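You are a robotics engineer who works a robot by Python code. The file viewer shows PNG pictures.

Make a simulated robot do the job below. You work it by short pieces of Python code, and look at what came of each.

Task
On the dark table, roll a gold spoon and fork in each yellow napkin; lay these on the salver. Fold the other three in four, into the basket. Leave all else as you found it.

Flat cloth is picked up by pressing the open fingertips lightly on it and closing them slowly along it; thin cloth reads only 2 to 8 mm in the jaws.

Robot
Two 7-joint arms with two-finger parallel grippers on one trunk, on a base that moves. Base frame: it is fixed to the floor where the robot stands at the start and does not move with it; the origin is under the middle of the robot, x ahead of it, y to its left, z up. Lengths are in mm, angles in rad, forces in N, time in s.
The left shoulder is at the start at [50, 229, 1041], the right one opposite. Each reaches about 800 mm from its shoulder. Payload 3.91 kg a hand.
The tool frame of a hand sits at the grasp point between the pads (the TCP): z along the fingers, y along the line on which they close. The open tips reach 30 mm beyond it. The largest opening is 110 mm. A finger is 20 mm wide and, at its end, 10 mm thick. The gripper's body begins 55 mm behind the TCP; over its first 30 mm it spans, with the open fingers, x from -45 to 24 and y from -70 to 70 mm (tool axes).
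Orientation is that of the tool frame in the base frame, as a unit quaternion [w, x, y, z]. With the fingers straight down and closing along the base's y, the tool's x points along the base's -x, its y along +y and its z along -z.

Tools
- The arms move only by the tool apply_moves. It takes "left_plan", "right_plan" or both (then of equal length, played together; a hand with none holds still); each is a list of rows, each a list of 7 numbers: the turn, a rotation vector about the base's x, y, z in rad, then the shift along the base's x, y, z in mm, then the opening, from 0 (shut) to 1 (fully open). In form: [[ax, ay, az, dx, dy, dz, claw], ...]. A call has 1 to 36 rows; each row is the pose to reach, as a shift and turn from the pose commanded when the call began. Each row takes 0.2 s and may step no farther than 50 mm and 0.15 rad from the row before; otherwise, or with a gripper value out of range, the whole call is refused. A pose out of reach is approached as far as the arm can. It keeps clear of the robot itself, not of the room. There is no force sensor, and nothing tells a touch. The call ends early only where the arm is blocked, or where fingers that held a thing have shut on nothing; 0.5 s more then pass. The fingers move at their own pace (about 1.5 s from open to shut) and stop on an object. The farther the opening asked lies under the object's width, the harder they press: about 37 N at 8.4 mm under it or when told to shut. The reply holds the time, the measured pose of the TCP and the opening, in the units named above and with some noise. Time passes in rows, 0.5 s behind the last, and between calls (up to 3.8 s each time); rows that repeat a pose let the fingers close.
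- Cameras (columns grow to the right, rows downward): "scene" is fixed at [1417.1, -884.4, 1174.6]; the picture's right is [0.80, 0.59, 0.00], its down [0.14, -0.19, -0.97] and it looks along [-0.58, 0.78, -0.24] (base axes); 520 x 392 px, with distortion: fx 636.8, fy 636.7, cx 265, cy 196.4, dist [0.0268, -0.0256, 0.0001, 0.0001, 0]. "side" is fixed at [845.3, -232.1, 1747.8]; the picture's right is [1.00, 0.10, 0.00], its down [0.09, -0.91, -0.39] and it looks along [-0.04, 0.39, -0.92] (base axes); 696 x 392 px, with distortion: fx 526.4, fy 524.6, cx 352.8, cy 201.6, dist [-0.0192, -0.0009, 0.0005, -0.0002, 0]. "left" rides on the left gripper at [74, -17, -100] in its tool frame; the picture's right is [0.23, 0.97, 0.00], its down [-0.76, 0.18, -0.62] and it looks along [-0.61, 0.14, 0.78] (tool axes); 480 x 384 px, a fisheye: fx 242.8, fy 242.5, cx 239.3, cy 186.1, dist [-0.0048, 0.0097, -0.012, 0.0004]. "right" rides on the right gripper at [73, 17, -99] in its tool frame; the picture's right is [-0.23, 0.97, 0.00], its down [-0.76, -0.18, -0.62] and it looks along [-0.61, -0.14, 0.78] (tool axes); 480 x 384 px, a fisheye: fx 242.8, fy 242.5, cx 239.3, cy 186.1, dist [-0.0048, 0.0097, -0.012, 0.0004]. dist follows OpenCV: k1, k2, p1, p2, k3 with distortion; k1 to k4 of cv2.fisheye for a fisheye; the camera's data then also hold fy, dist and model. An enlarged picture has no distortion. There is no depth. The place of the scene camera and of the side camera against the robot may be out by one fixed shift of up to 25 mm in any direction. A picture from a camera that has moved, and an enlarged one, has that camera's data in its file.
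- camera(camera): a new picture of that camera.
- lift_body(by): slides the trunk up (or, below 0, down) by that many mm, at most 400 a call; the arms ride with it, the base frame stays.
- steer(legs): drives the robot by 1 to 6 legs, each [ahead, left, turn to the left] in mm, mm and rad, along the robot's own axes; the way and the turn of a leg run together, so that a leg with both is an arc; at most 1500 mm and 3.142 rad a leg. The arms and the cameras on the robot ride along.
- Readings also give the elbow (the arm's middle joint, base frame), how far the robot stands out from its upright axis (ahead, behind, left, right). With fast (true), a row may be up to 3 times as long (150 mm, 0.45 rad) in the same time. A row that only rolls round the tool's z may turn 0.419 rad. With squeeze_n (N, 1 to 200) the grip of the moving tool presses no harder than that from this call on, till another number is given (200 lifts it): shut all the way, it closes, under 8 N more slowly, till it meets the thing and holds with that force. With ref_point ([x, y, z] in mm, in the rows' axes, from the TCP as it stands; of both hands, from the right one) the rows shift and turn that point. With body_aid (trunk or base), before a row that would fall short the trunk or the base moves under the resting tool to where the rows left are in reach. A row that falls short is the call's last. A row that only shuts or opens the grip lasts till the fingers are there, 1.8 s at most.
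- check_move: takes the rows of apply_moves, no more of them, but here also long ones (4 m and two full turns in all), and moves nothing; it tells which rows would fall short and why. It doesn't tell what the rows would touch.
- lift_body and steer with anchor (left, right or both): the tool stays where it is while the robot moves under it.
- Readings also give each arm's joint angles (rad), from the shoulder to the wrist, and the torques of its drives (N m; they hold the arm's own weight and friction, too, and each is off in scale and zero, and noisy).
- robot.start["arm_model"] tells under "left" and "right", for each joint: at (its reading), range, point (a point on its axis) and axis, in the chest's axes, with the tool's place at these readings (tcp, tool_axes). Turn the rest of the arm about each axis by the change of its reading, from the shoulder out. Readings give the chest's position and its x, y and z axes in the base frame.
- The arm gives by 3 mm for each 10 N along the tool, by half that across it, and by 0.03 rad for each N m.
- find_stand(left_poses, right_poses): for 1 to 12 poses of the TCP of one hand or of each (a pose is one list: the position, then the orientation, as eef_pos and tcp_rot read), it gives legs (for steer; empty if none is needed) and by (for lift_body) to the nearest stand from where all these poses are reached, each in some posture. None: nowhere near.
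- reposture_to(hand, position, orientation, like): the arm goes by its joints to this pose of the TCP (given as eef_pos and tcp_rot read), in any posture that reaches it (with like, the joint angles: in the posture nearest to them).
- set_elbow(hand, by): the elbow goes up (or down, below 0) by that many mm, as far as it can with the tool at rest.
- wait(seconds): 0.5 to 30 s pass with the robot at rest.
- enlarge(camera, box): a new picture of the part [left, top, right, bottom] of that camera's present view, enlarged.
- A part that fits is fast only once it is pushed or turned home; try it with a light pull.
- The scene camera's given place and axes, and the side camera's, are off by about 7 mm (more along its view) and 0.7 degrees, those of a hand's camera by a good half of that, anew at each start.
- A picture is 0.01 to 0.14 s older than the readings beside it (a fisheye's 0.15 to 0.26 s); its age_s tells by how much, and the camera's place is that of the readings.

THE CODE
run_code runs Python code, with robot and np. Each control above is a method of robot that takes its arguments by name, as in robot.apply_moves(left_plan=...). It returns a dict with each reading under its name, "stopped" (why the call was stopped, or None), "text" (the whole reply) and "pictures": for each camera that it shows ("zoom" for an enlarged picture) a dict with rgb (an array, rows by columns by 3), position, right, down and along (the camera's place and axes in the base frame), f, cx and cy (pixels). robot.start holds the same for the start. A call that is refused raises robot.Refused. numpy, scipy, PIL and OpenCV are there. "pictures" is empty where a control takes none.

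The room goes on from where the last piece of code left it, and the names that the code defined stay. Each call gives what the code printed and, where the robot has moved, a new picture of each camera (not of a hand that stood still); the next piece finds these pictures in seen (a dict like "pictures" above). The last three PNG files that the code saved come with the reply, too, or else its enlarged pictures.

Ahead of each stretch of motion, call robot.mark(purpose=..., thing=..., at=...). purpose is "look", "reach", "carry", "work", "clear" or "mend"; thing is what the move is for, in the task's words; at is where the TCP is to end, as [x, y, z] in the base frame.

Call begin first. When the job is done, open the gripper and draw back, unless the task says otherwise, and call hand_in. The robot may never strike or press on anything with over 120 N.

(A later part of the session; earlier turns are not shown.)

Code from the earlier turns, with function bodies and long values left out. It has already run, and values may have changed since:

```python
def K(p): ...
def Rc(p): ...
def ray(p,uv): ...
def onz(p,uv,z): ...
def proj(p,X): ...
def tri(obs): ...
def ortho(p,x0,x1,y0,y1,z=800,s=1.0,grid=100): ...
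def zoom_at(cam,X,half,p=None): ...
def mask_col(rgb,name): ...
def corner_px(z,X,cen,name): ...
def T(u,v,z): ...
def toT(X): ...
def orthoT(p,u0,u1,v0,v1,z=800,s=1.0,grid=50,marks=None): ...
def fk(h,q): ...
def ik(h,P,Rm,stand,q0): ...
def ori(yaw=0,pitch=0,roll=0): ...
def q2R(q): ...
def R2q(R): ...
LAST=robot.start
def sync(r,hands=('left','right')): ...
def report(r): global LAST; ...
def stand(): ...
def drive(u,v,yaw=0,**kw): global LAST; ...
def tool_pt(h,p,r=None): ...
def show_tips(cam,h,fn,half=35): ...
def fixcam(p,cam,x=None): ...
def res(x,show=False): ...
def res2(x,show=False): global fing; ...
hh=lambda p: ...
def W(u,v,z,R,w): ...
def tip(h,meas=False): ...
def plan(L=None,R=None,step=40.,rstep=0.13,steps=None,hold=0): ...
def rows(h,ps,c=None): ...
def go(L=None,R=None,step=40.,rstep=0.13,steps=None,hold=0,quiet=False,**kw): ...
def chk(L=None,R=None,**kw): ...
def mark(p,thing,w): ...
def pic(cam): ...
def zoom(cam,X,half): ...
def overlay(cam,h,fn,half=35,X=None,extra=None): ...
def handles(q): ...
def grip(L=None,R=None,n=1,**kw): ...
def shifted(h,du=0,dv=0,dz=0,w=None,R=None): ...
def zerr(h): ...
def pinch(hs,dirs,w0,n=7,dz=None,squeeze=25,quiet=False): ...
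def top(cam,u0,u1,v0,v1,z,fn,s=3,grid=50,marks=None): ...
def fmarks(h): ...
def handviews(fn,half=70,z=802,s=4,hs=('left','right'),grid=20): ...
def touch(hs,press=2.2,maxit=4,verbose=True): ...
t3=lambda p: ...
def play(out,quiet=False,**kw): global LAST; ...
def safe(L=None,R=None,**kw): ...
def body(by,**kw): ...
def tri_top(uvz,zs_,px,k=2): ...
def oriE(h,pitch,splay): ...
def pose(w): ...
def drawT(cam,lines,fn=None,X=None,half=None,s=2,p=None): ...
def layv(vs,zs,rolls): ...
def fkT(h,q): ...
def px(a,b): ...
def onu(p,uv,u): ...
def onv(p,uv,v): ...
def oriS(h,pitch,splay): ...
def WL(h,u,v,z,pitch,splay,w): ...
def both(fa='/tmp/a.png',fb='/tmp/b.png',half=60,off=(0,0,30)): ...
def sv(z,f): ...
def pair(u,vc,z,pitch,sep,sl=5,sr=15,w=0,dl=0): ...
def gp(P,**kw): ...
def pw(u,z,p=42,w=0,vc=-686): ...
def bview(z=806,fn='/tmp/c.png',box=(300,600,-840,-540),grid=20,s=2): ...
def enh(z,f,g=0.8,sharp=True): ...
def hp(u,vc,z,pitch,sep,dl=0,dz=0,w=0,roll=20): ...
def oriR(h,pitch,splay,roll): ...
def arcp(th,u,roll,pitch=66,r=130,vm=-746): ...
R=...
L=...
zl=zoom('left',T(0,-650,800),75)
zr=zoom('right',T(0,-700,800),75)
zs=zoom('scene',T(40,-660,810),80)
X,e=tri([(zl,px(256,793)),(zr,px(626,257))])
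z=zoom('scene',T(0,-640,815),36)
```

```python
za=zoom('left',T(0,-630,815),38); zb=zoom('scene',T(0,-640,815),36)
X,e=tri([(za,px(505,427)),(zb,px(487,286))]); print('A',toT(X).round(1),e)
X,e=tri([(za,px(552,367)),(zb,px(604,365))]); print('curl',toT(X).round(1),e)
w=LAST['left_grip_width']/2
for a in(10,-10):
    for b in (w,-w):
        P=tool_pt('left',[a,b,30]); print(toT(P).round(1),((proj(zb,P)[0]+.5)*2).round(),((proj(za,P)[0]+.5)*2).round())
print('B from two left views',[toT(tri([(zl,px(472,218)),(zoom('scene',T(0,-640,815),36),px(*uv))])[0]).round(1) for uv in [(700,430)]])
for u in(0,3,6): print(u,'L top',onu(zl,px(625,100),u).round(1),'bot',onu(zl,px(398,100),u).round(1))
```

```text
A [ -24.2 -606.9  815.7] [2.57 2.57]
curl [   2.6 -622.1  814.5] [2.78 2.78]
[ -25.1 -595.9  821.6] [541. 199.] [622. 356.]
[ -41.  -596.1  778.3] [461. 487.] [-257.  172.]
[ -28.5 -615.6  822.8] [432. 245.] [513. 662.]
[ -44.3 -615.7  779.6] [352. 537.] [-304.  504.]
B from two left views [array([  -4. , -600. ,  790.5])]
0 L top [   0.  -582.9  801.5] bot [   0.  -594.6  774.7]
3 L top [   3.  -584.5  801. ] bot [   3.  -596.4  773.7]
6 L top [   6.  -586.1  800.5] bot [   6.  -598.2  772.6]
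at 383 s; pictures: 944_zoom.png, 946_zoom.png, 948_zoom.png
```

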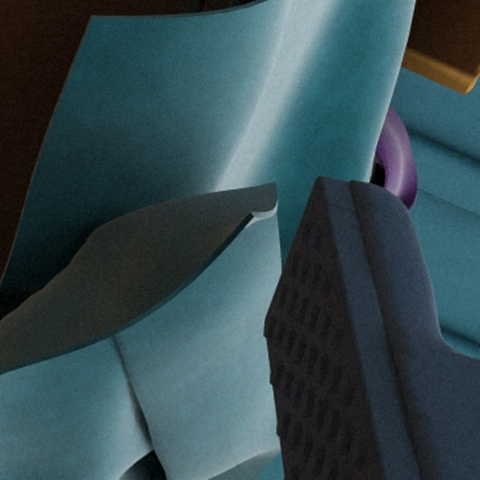

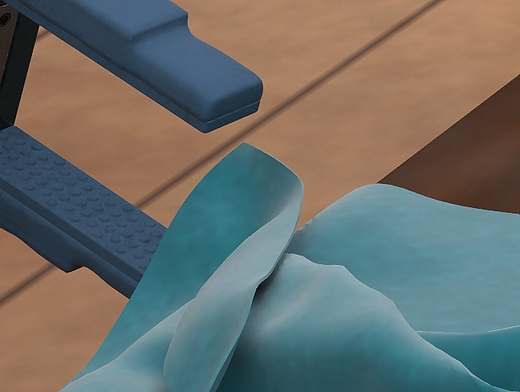

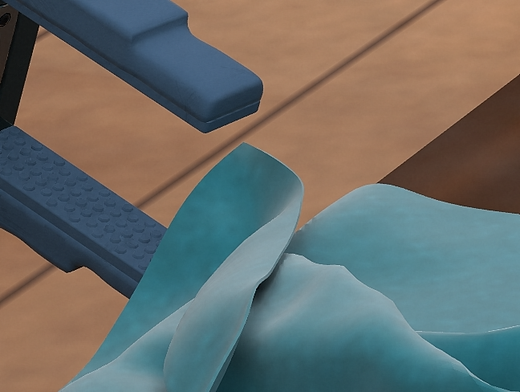

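```python
L=[WL('left',u,v,z,72,8,w) for u,v,z,w in((-24,-611,774,56),(-1,-613,774,56),(-1,-613,778,52),(-1,-613,784,46),(-2,-613,791,38),(-2,-613,797,28),(-1,-613,802,18),(0,-613,806,9),(1,-613,809,0))]
R=[WL('right',u,v,z,70,12,w) for u,v,z,w in((-28,-735,765,58),(-1,-729,761,60),(-1,-729,768,55),(-5,-729,773,49),(-9,-729,781,40),(-11,-729,791,29),(-8,-729,799,18),(-4,-729,804,9),(-4,-729,807,0))]
mark('reach','teal napkin',L[-1])
safe(L=L,R=R,steps=[24,16,10,10,10,10,10,10,10],hold=1,squeeze_n=30)
zl,zr=both(half=55)
```

```text
t=385.8 stopped=None
 left: T=[ -26.  -609.2  818.2] err=[ 1.3 -0.4  0. ] rerr=0.005 w=1.8 q=[ 0.43  0.63 -1.24  2.04 -0.61 -1.13 -0.12]
 right: T=[ -31.1 -735.5  816.5] err=[ 0.5 -0.3 -0.5] rerr=0.004 w=9.1 q=[ 0.91  0.53 -1.76  2.   -0.44 -1.32  0.19]
at 386 s; pictures: scene, right, left, side, a.png, b.png
```

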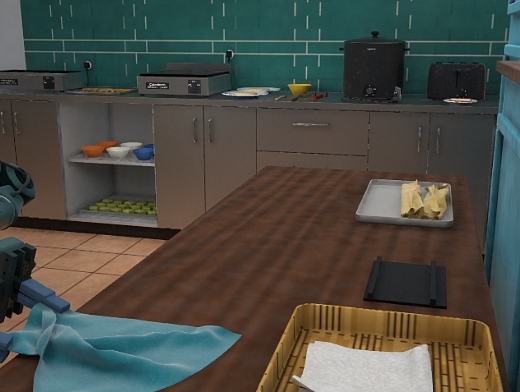

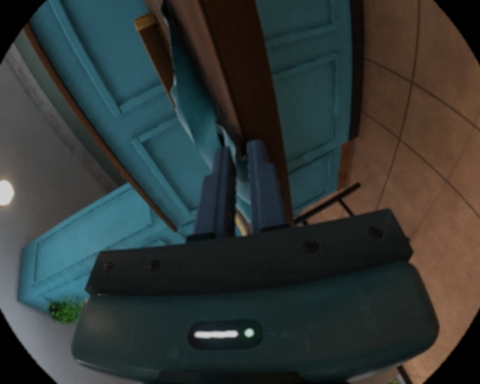

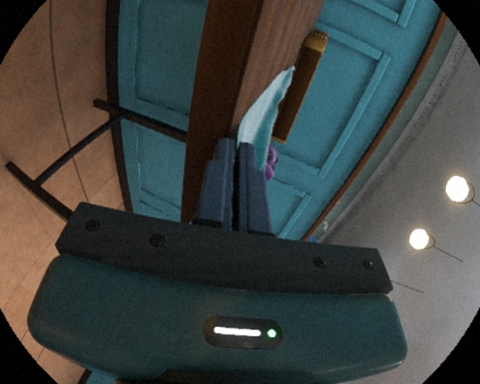

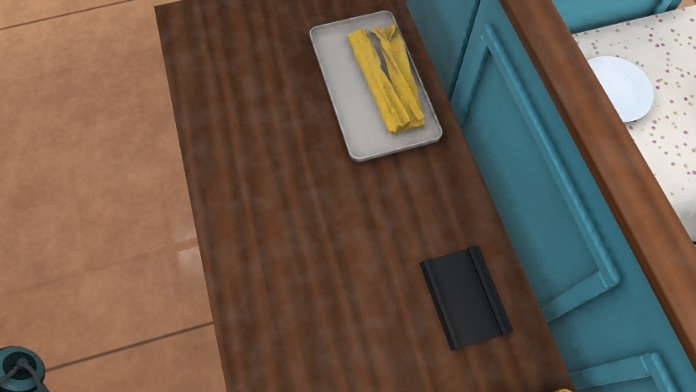

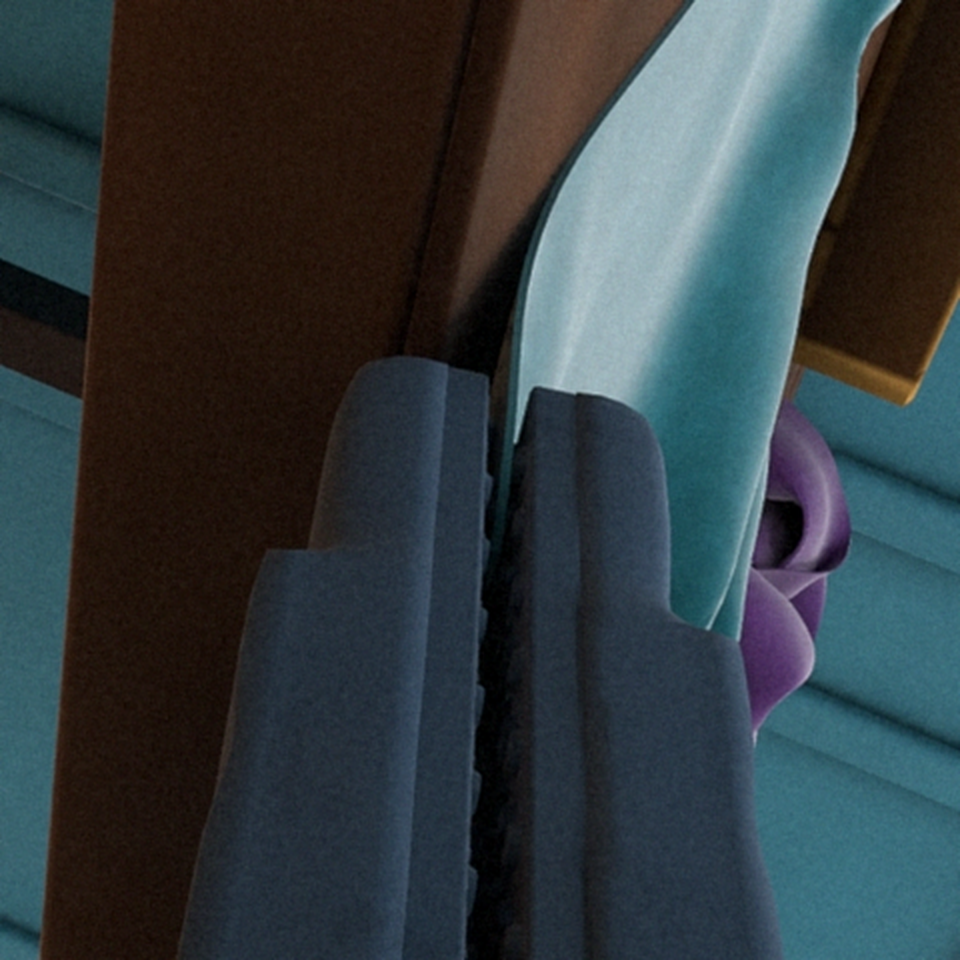

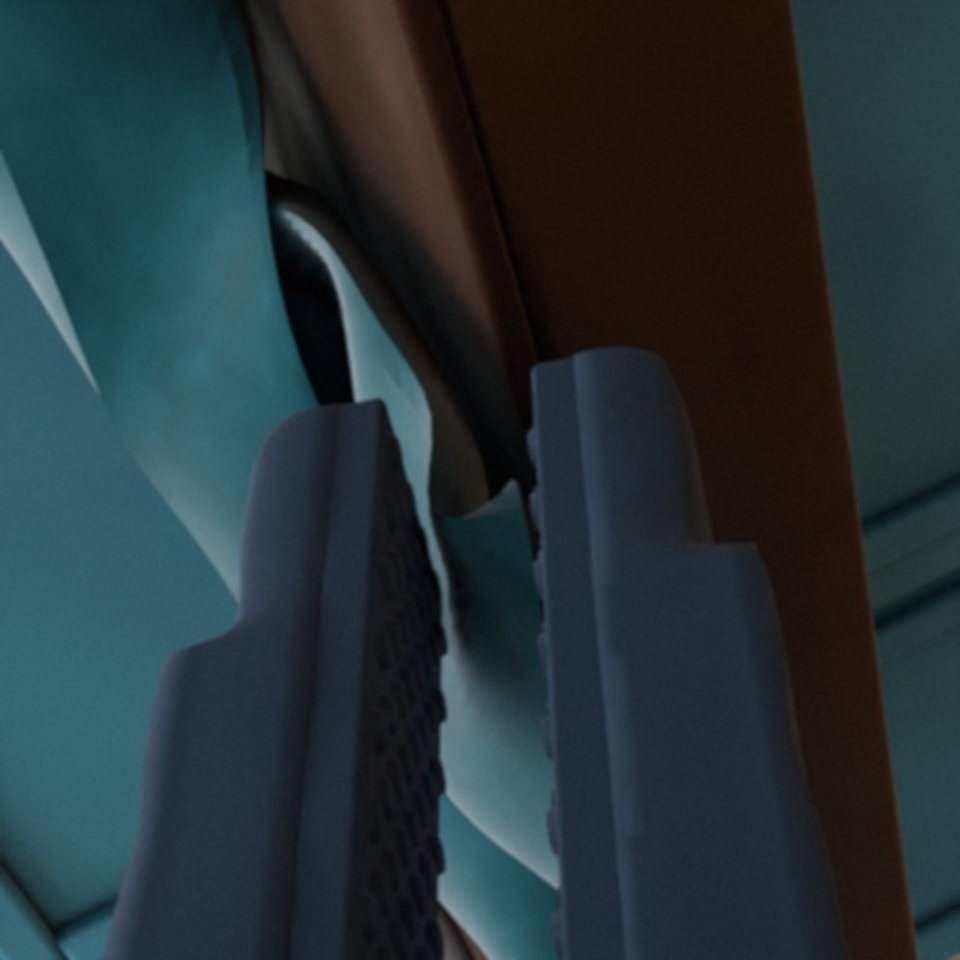

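```python
zb=zoom('scene',T(0,-660,812),48); sv(zb,'a')
z=zoom('left',tool_pt('left',[0,0,22]),28); enh(z,'b',0.6,False)
z=zoom('right',tool_pt('right',[0,0,18]),34); enh(z,'c',0.6,False)
```

```text
at 386 s; pictures: a.png, b.png, c.png
```

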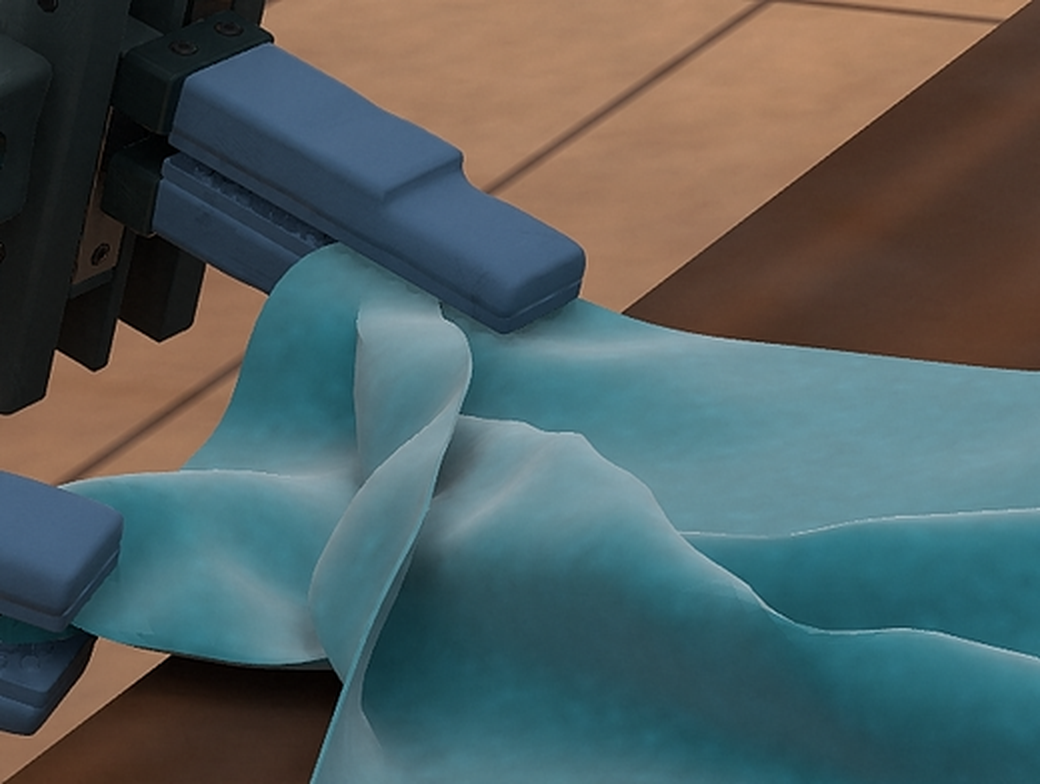

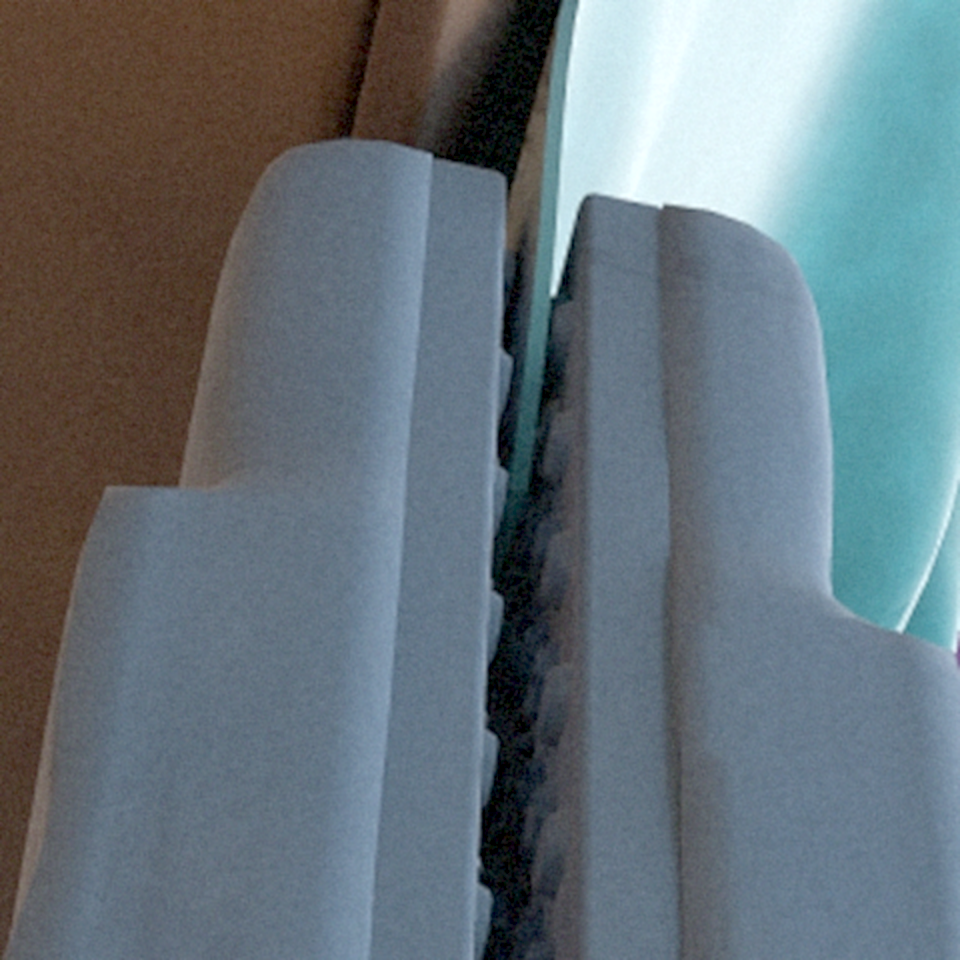

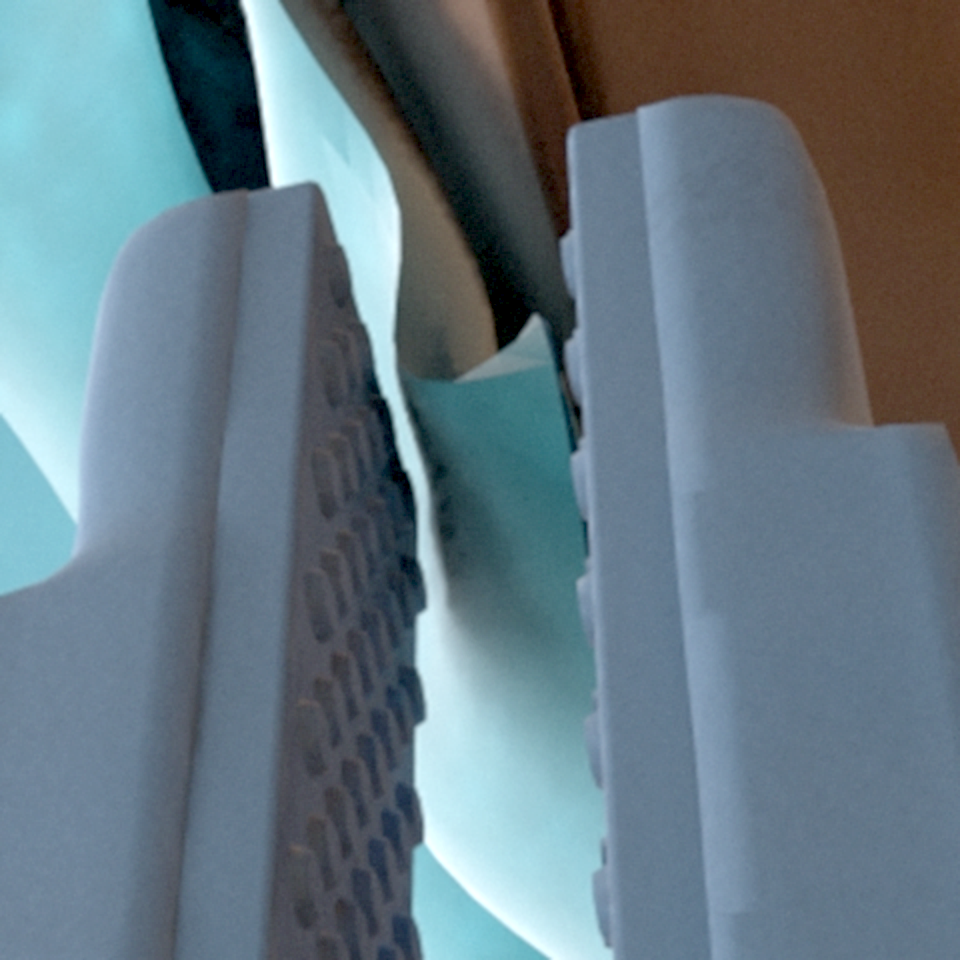

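```python
R=[WL('right',-6,-729,798,70,12,26),WL('right',-42,-735,806,68,12,30),W(-25,-750,865,oriS('right',52,10),32),W(45,-765,890,ori(105,24,8),34)]
mark('mend','teal napkin',R[-1])
safe(R=R,steps=[12,20,30,34])
zr=zoom('right',T(70,-760,805),110); enh(zr,'a',0.8); zs=zoom('scene',T(60,-700,812),80); enh(zs,'b',0.8)
orthoT(zr,-60,300,-900,-580,z=806,s=2.8,grid=20).save('/tmp/c.png')
```

```text
t=388.5 stopped=None
 left: T=[ -26.1 -609.3  818.1] err=[ 1.1 -0.4 -0.1] rerr=0.005 w=1.8 q=[ 0.43  0.63 -1.24  2.05 -0.61 -1.14 -0.12]
 right: T=[  33.2 -769.5  916. ] err=[ 0.4 -0.7 -1.1] rerr=0.004 w=33.3 q=[ 1.32  0.54 -1.38  1.81  1.02 -1.42 -0.56]
at 388 s; pictures: scene, right, side, a.png, b.png, c.png
```

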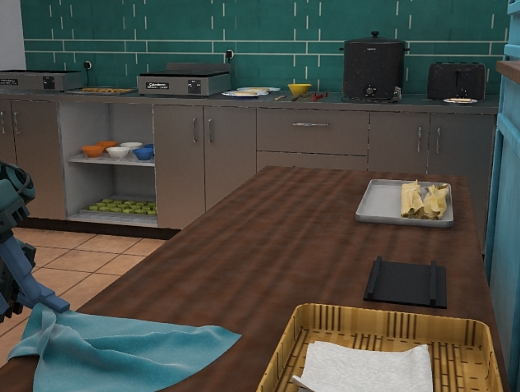

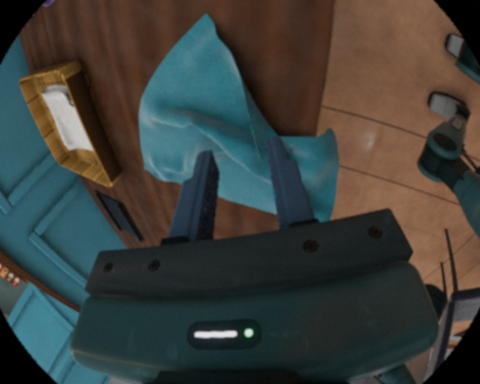

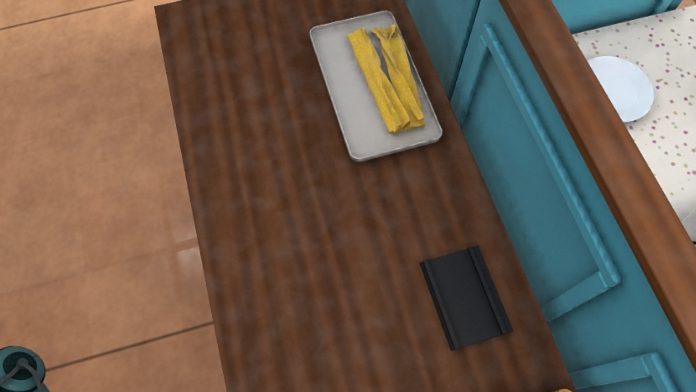

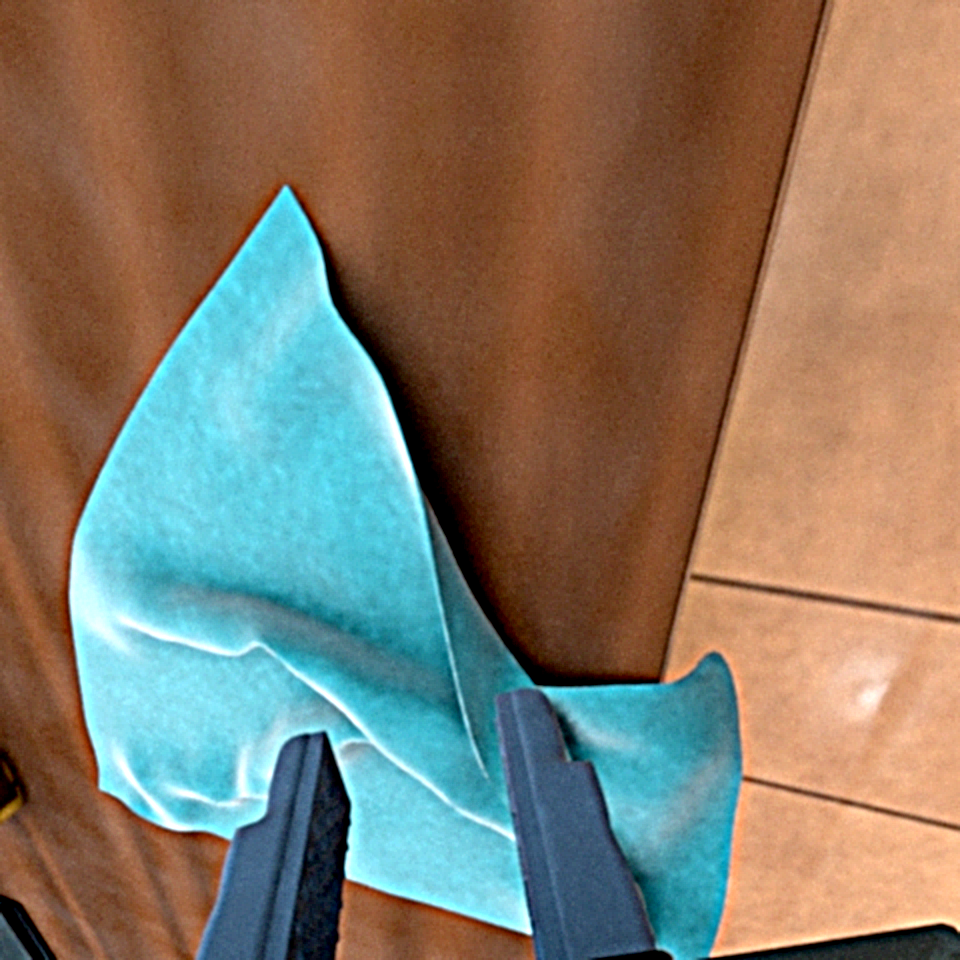

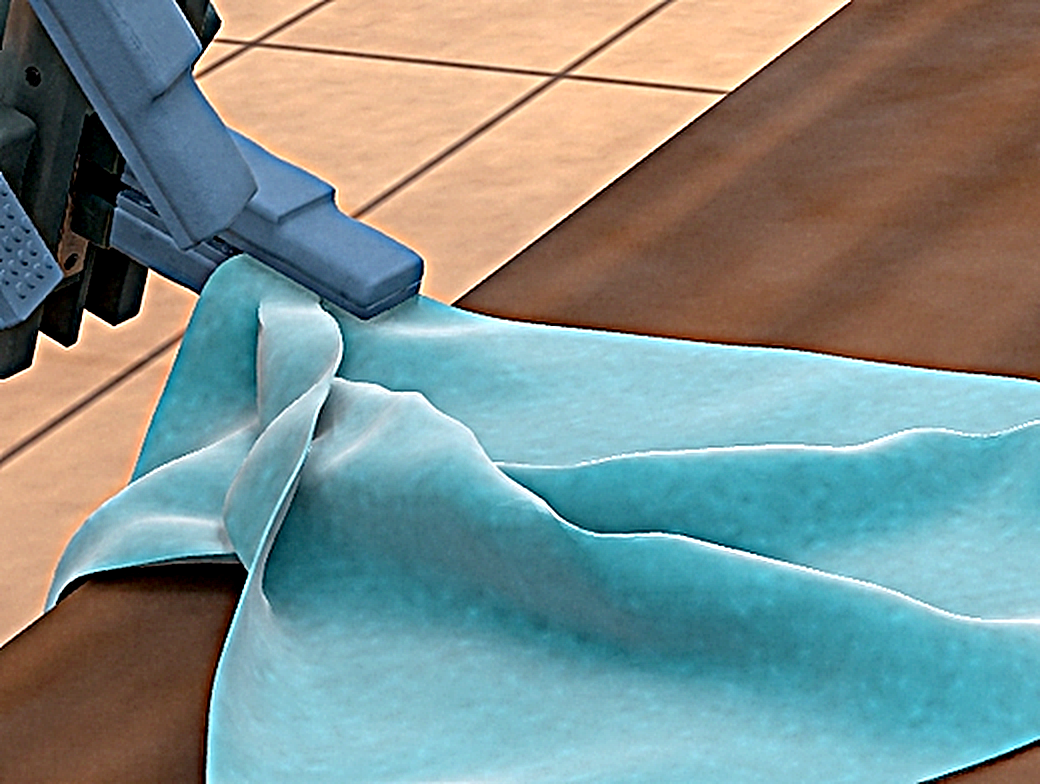

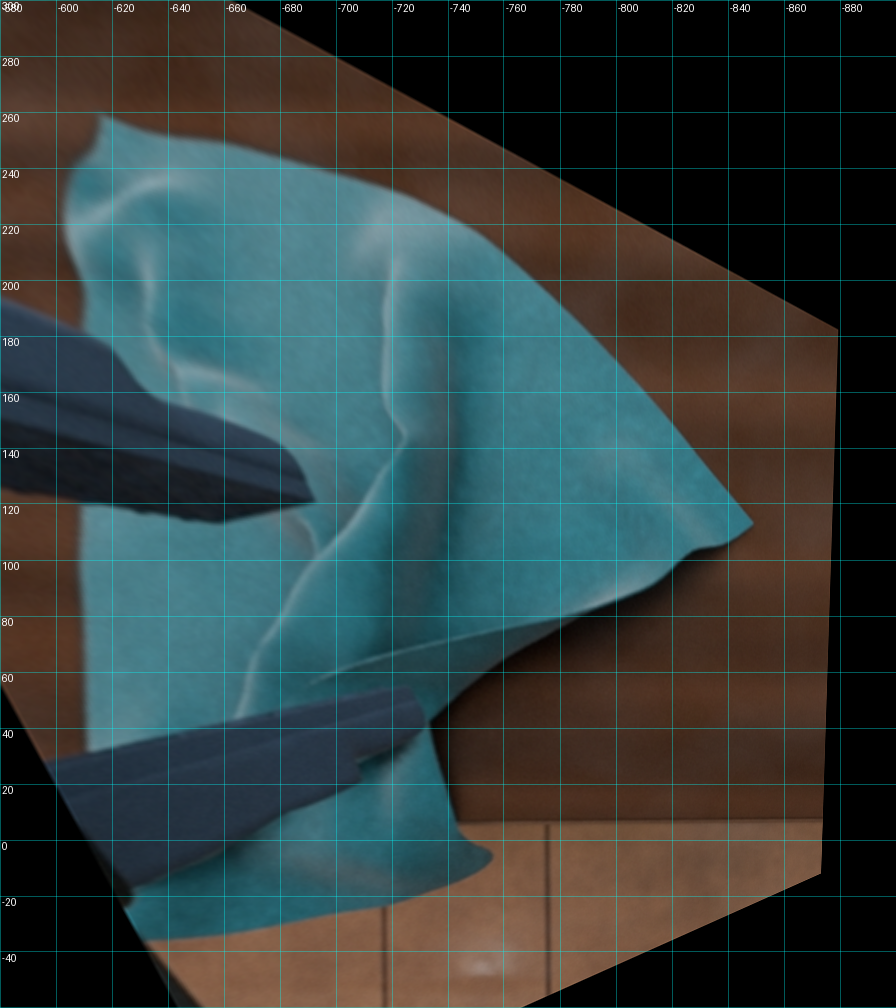

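```python
def curve3(pa,uva,pb,poly):
    poly=np.array(poly,float); ss=np.linspace(0,len(poly)-1,200); best=None
    for s in ss:
        i=int(min(s,len(poly)-2)); q=poly[i]+(poly[i+1]-poly[i])*(s-i)
        X,e=tri([(pa,px(*uva)),(pb,px(*q))])
        if best is None or e[0]<best[1]: best=(toT(X),e[0],q)
    return best
rimS=[(342,350),(325,405),(298,462),(270,525),(243,595),(218,670),(208,740),(208,783)]
for uv in((487,778),(466,720),(450,650),(437,570),(421,492),(400,430),(372,362)):
    X,e,q=curve3(zr,uv,zs,rimS); print(uv,X.round(),round(e,1),q.round())
print(toT(np.array(zr['position'])))
```

```text
(487, 778) [  48. -715.  833.] 0.0 [323. 410.]
(466, 720) [  55. -735.  833.] 0.1 [301. 456.]
(450, 650) [  62. -755.  831.] 0.1 [273. 518.]
(437, 570) [  68. -775.  825.] 0.0 [244. 593.]
(421, 492) [  74. -792.  821.] 0.1 [220. 664.]
(400, 430) [  81. -805.  818.] 0.0 [211. 716.]
(372, 362) [  89. -818.  816.] 0.0 [208. 771.]
[  -4.06 -867.66 1002.02]
at 388 s; pictures: none, as the robot has not moved
```

```python
Rg=ori(109,20,4)
R=[W(44,-748,850,Rg,36),W(55,-745,817,Rg,36),W(55,-745,816,Rg,16),W(55,-745,816,Rg,0)]
mark('mend','teal napkin',R[-1])
safe(R=R,steps=[26,18,12,10],hold=1,squeeze_n=30)
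assert LAST['right_grip_width']>1.0
R=[W(62,-738,842,ori(114,22,4),0),W(92,-700,858,ori(132,26,4),0),W(114,-660,846,ori(152,28,2),0),W(121,-630,822,ori(168,30,0),0)]
mark('mend','teal napkin',R[-1])
safe(R=R,step=22)
zs=zoom('scene',T(60,-660,812),70); sv(zs,'b'); zr=zoom('right',T(60,-670,805),130); sv(zr,'a')
zl=zoom('left',tool_pt('left',[0,0,30]),70); sv(zl,'c')
```

```text
t=391.3 stopped=None
 left: T=[ -26.1 -609.2  818.1] err=[ 1.2 -0.4 -0.1] rerr=0.005 w=1.8 q=[ 0.43  0.63 -1.24  2.05 -0.61 -1.14 -0.12]
 right: T=[  45.4 -747.4  843.7] err=[ 0.7 -0.4 -0.4] rerr=0.005 w=1.8 q=[ 1.25  0.4  -1.47  1.6   0.97 -1.36 -0.67]
t=393.6 stopped=None
 left: T=[ -25.9 -609.3  818.1] err=[ 1.3 -0.5 -0.1] rerr=0.005 w=1.8 q=[ 0.43  0.63 -1.23  2.05 -0.61 -1.14 -0.12]
 right: T=[ 106.7 -630.3  847.6] err=[ 0.7 -0.3 -0.4] rerr=0.004 w=1.8 q=[ 1.4  -0.05 -1.7   1.09  0.96 -1.21 -1.64]
at 394 s; pictures: scene, right, side, b.png, a.png, c.png
```

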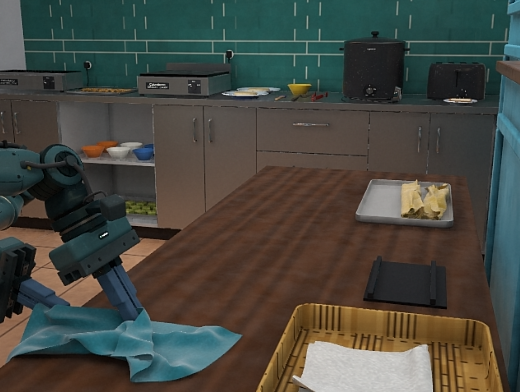

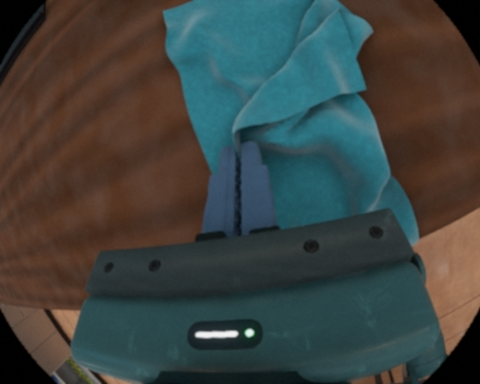

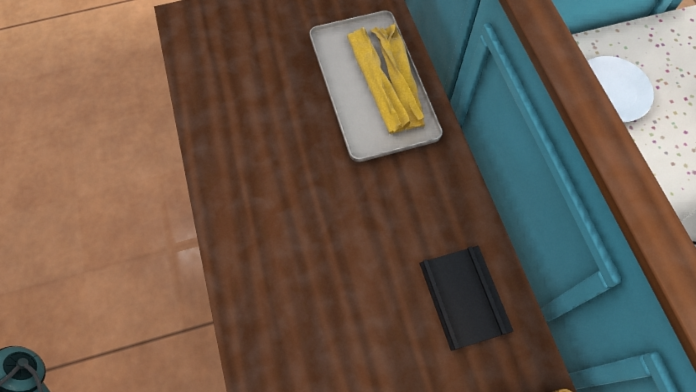

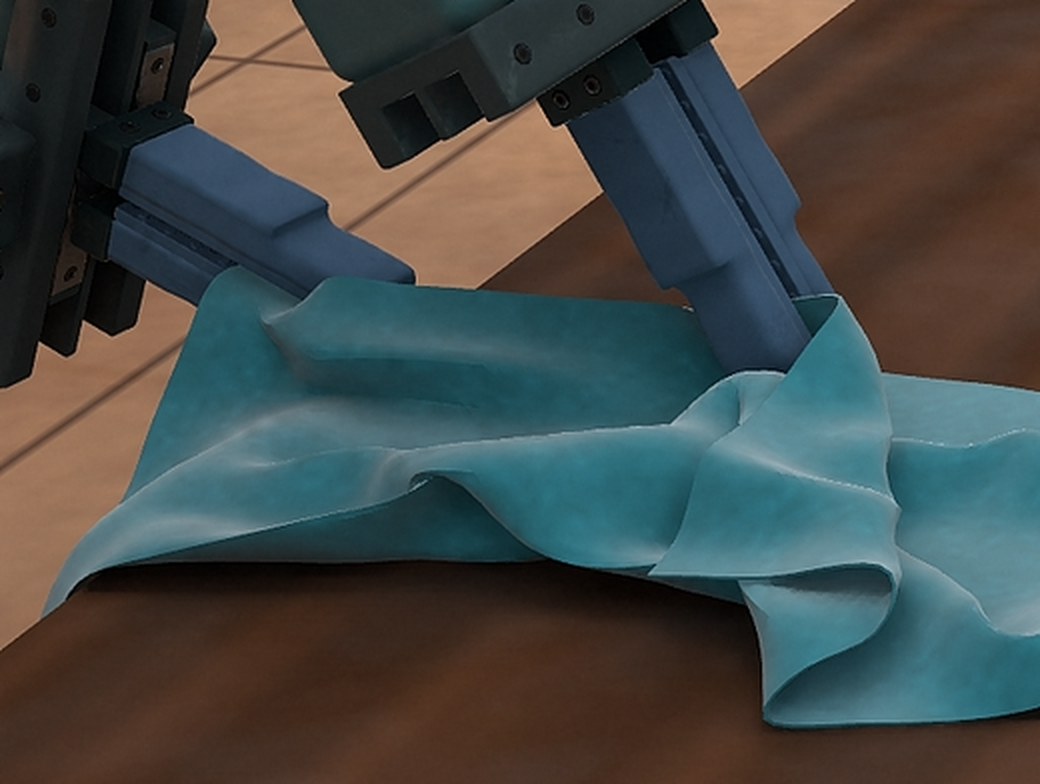

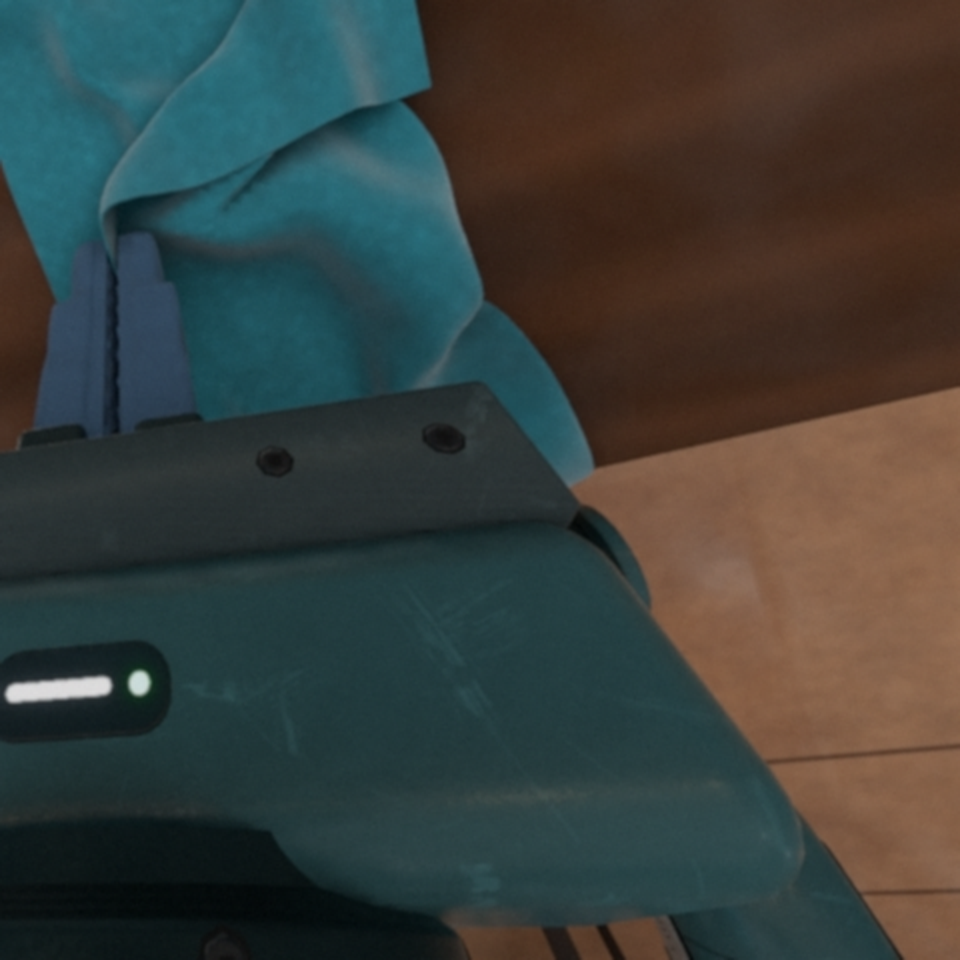

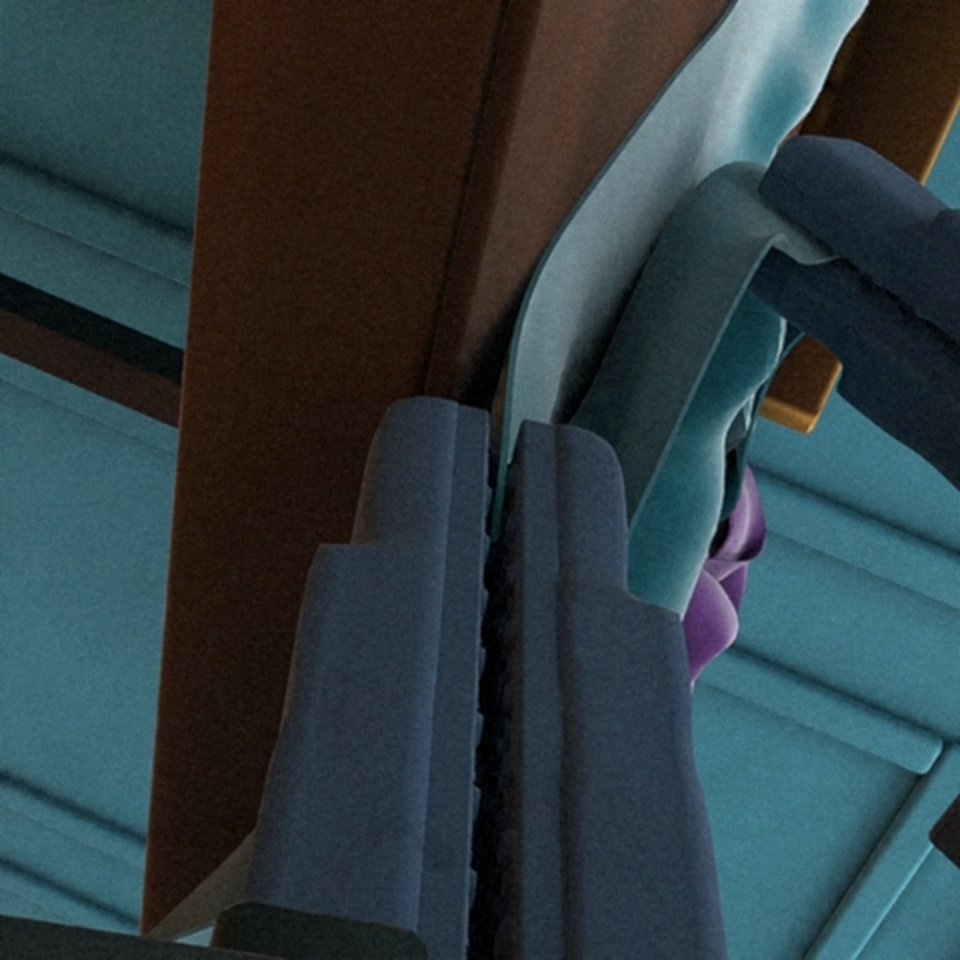

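```python
L=[WL('left',0,-613,803,72,8,18),WL('left',-1,-613,800,72,8,32)]
R=[shifted('right'),W(137,-621,819,ori(170,32,-6),0)]
safe(L=L,R=R,steps=[10,9])
zs=zoom('scene',T(20,-650,812),55); sv(zs,'b'); zl=zoom('left',tool_pt('left',[0,0,30]),60); sv(zl,'a')
```

```text
t=395.1 stopped=None
 left: T=[ -23.4 -608.5  824.3] err=[ 0.9  0.3 -0.1] rerr=0.005 w=32.2 q=[ 0.44  0.63 -1.23  2.06 -0.59 -1.14 -0.13]
 right: T=[ 121.7 -618.7  843.9] err=[ 0.6 -0.4 -0.4] rerr=0.004 w=1.8 q=[ 1.4  -0.18 -1.74  0.89  0.94 -1.23 -1.75]
at 395 s; pictures: scene, right, left, side, b.png, a.png
```

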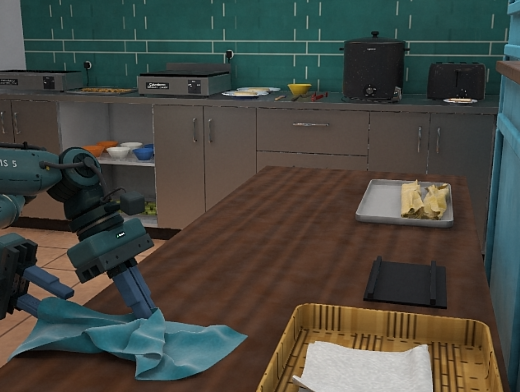

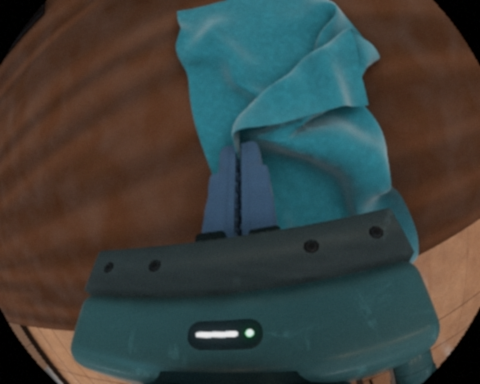

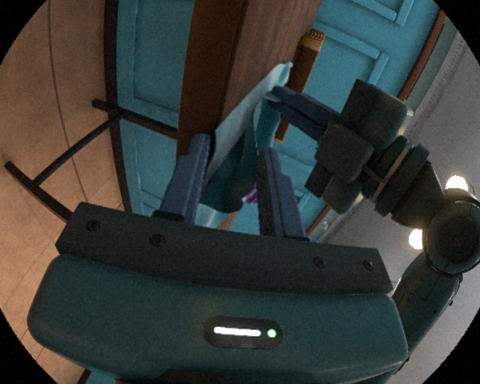

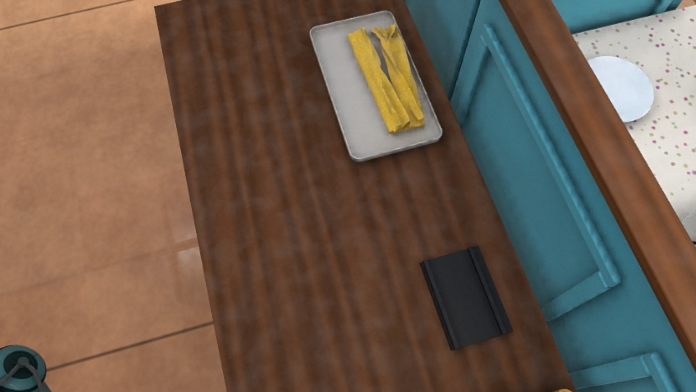

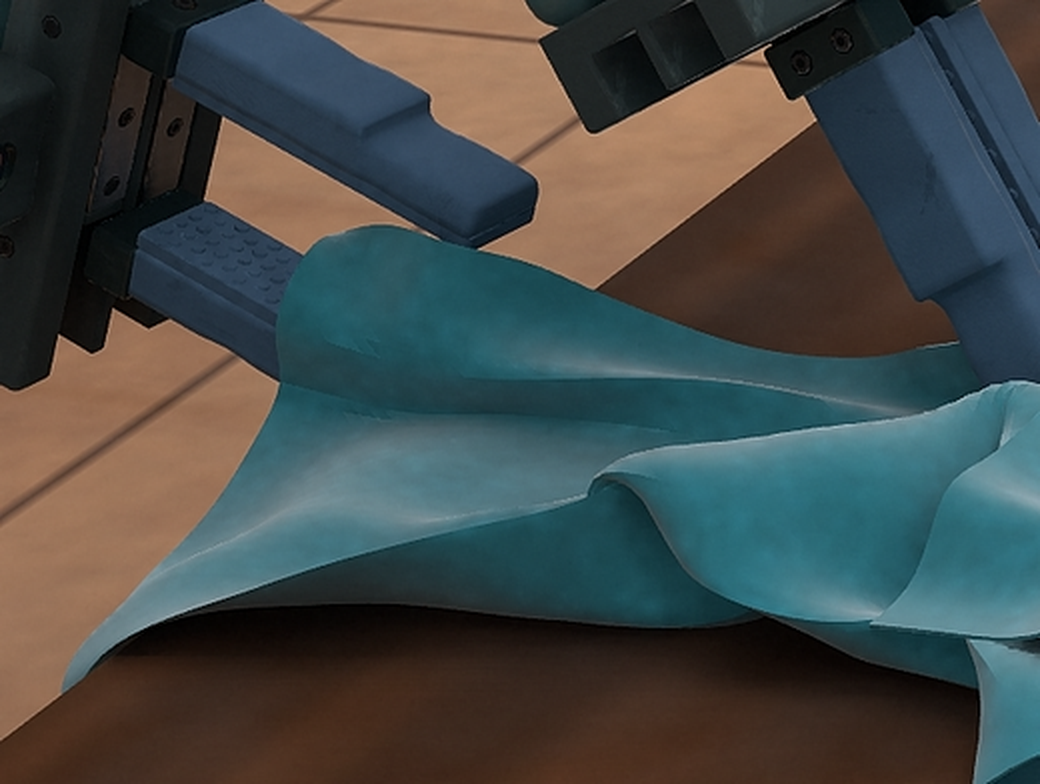

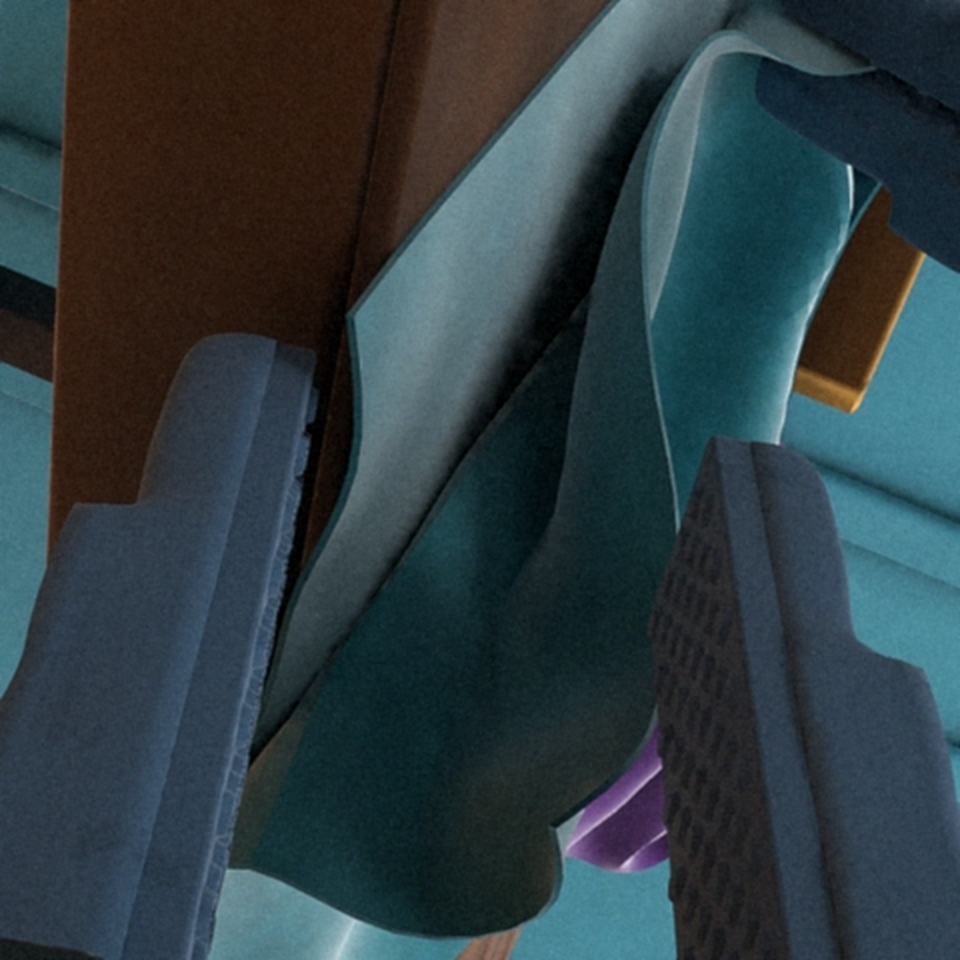

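```python
def WU(h,u,v,z,pitch,splay,w):
    """waypoint by the inner tip of the upper finger"""
    P=np.radians(pitch); return W(u-w/2*np.cos(P),v,z-w/2*np.sin(P),oriS(h,pitch,splay),w)
L=[WU('left',8,-609,834,68,4,56),WU('left',24,-608,834,66,4,76),WU('left',31,-609,818,66,4,84),WU('left',31,-609,803,66,4,84)]
mark('mend','teal napkin',L[-1])
safe(L=L,steps=[14,14,14,8])
touch(['left'],press=1.5,maxit=4)
zs=zoom('scene',T(20,-650,812),55); sv(zs,'b'); zl=zoom('left',T(5,-620,805),60); sv(zl,'a')
```

```text
t=396.9 stopped=None
 left: T=[ -12.5 -606.8  777.3] err=[1.  0.1 0.5] rerr=0.010 w=84.6 q=[ 0.44  0.57 -1.23  1.92 -0.54 -1.15 -0.11]
 right: T=[ 121.7 -618.6  844.3] err=[ 0.6 -0.3 -0. ] rerr=0.004 w=1.8 q=[ 1.4  -0.18 -1.74  0.89  0.94 -1.23 -1.74]
zerr {'left': 0.5} {'left': 765.1}
zerr {'left': 2.1} {'left': 764.7}
at 397 s; pictures: scene, left, side, b.png, a.png
```

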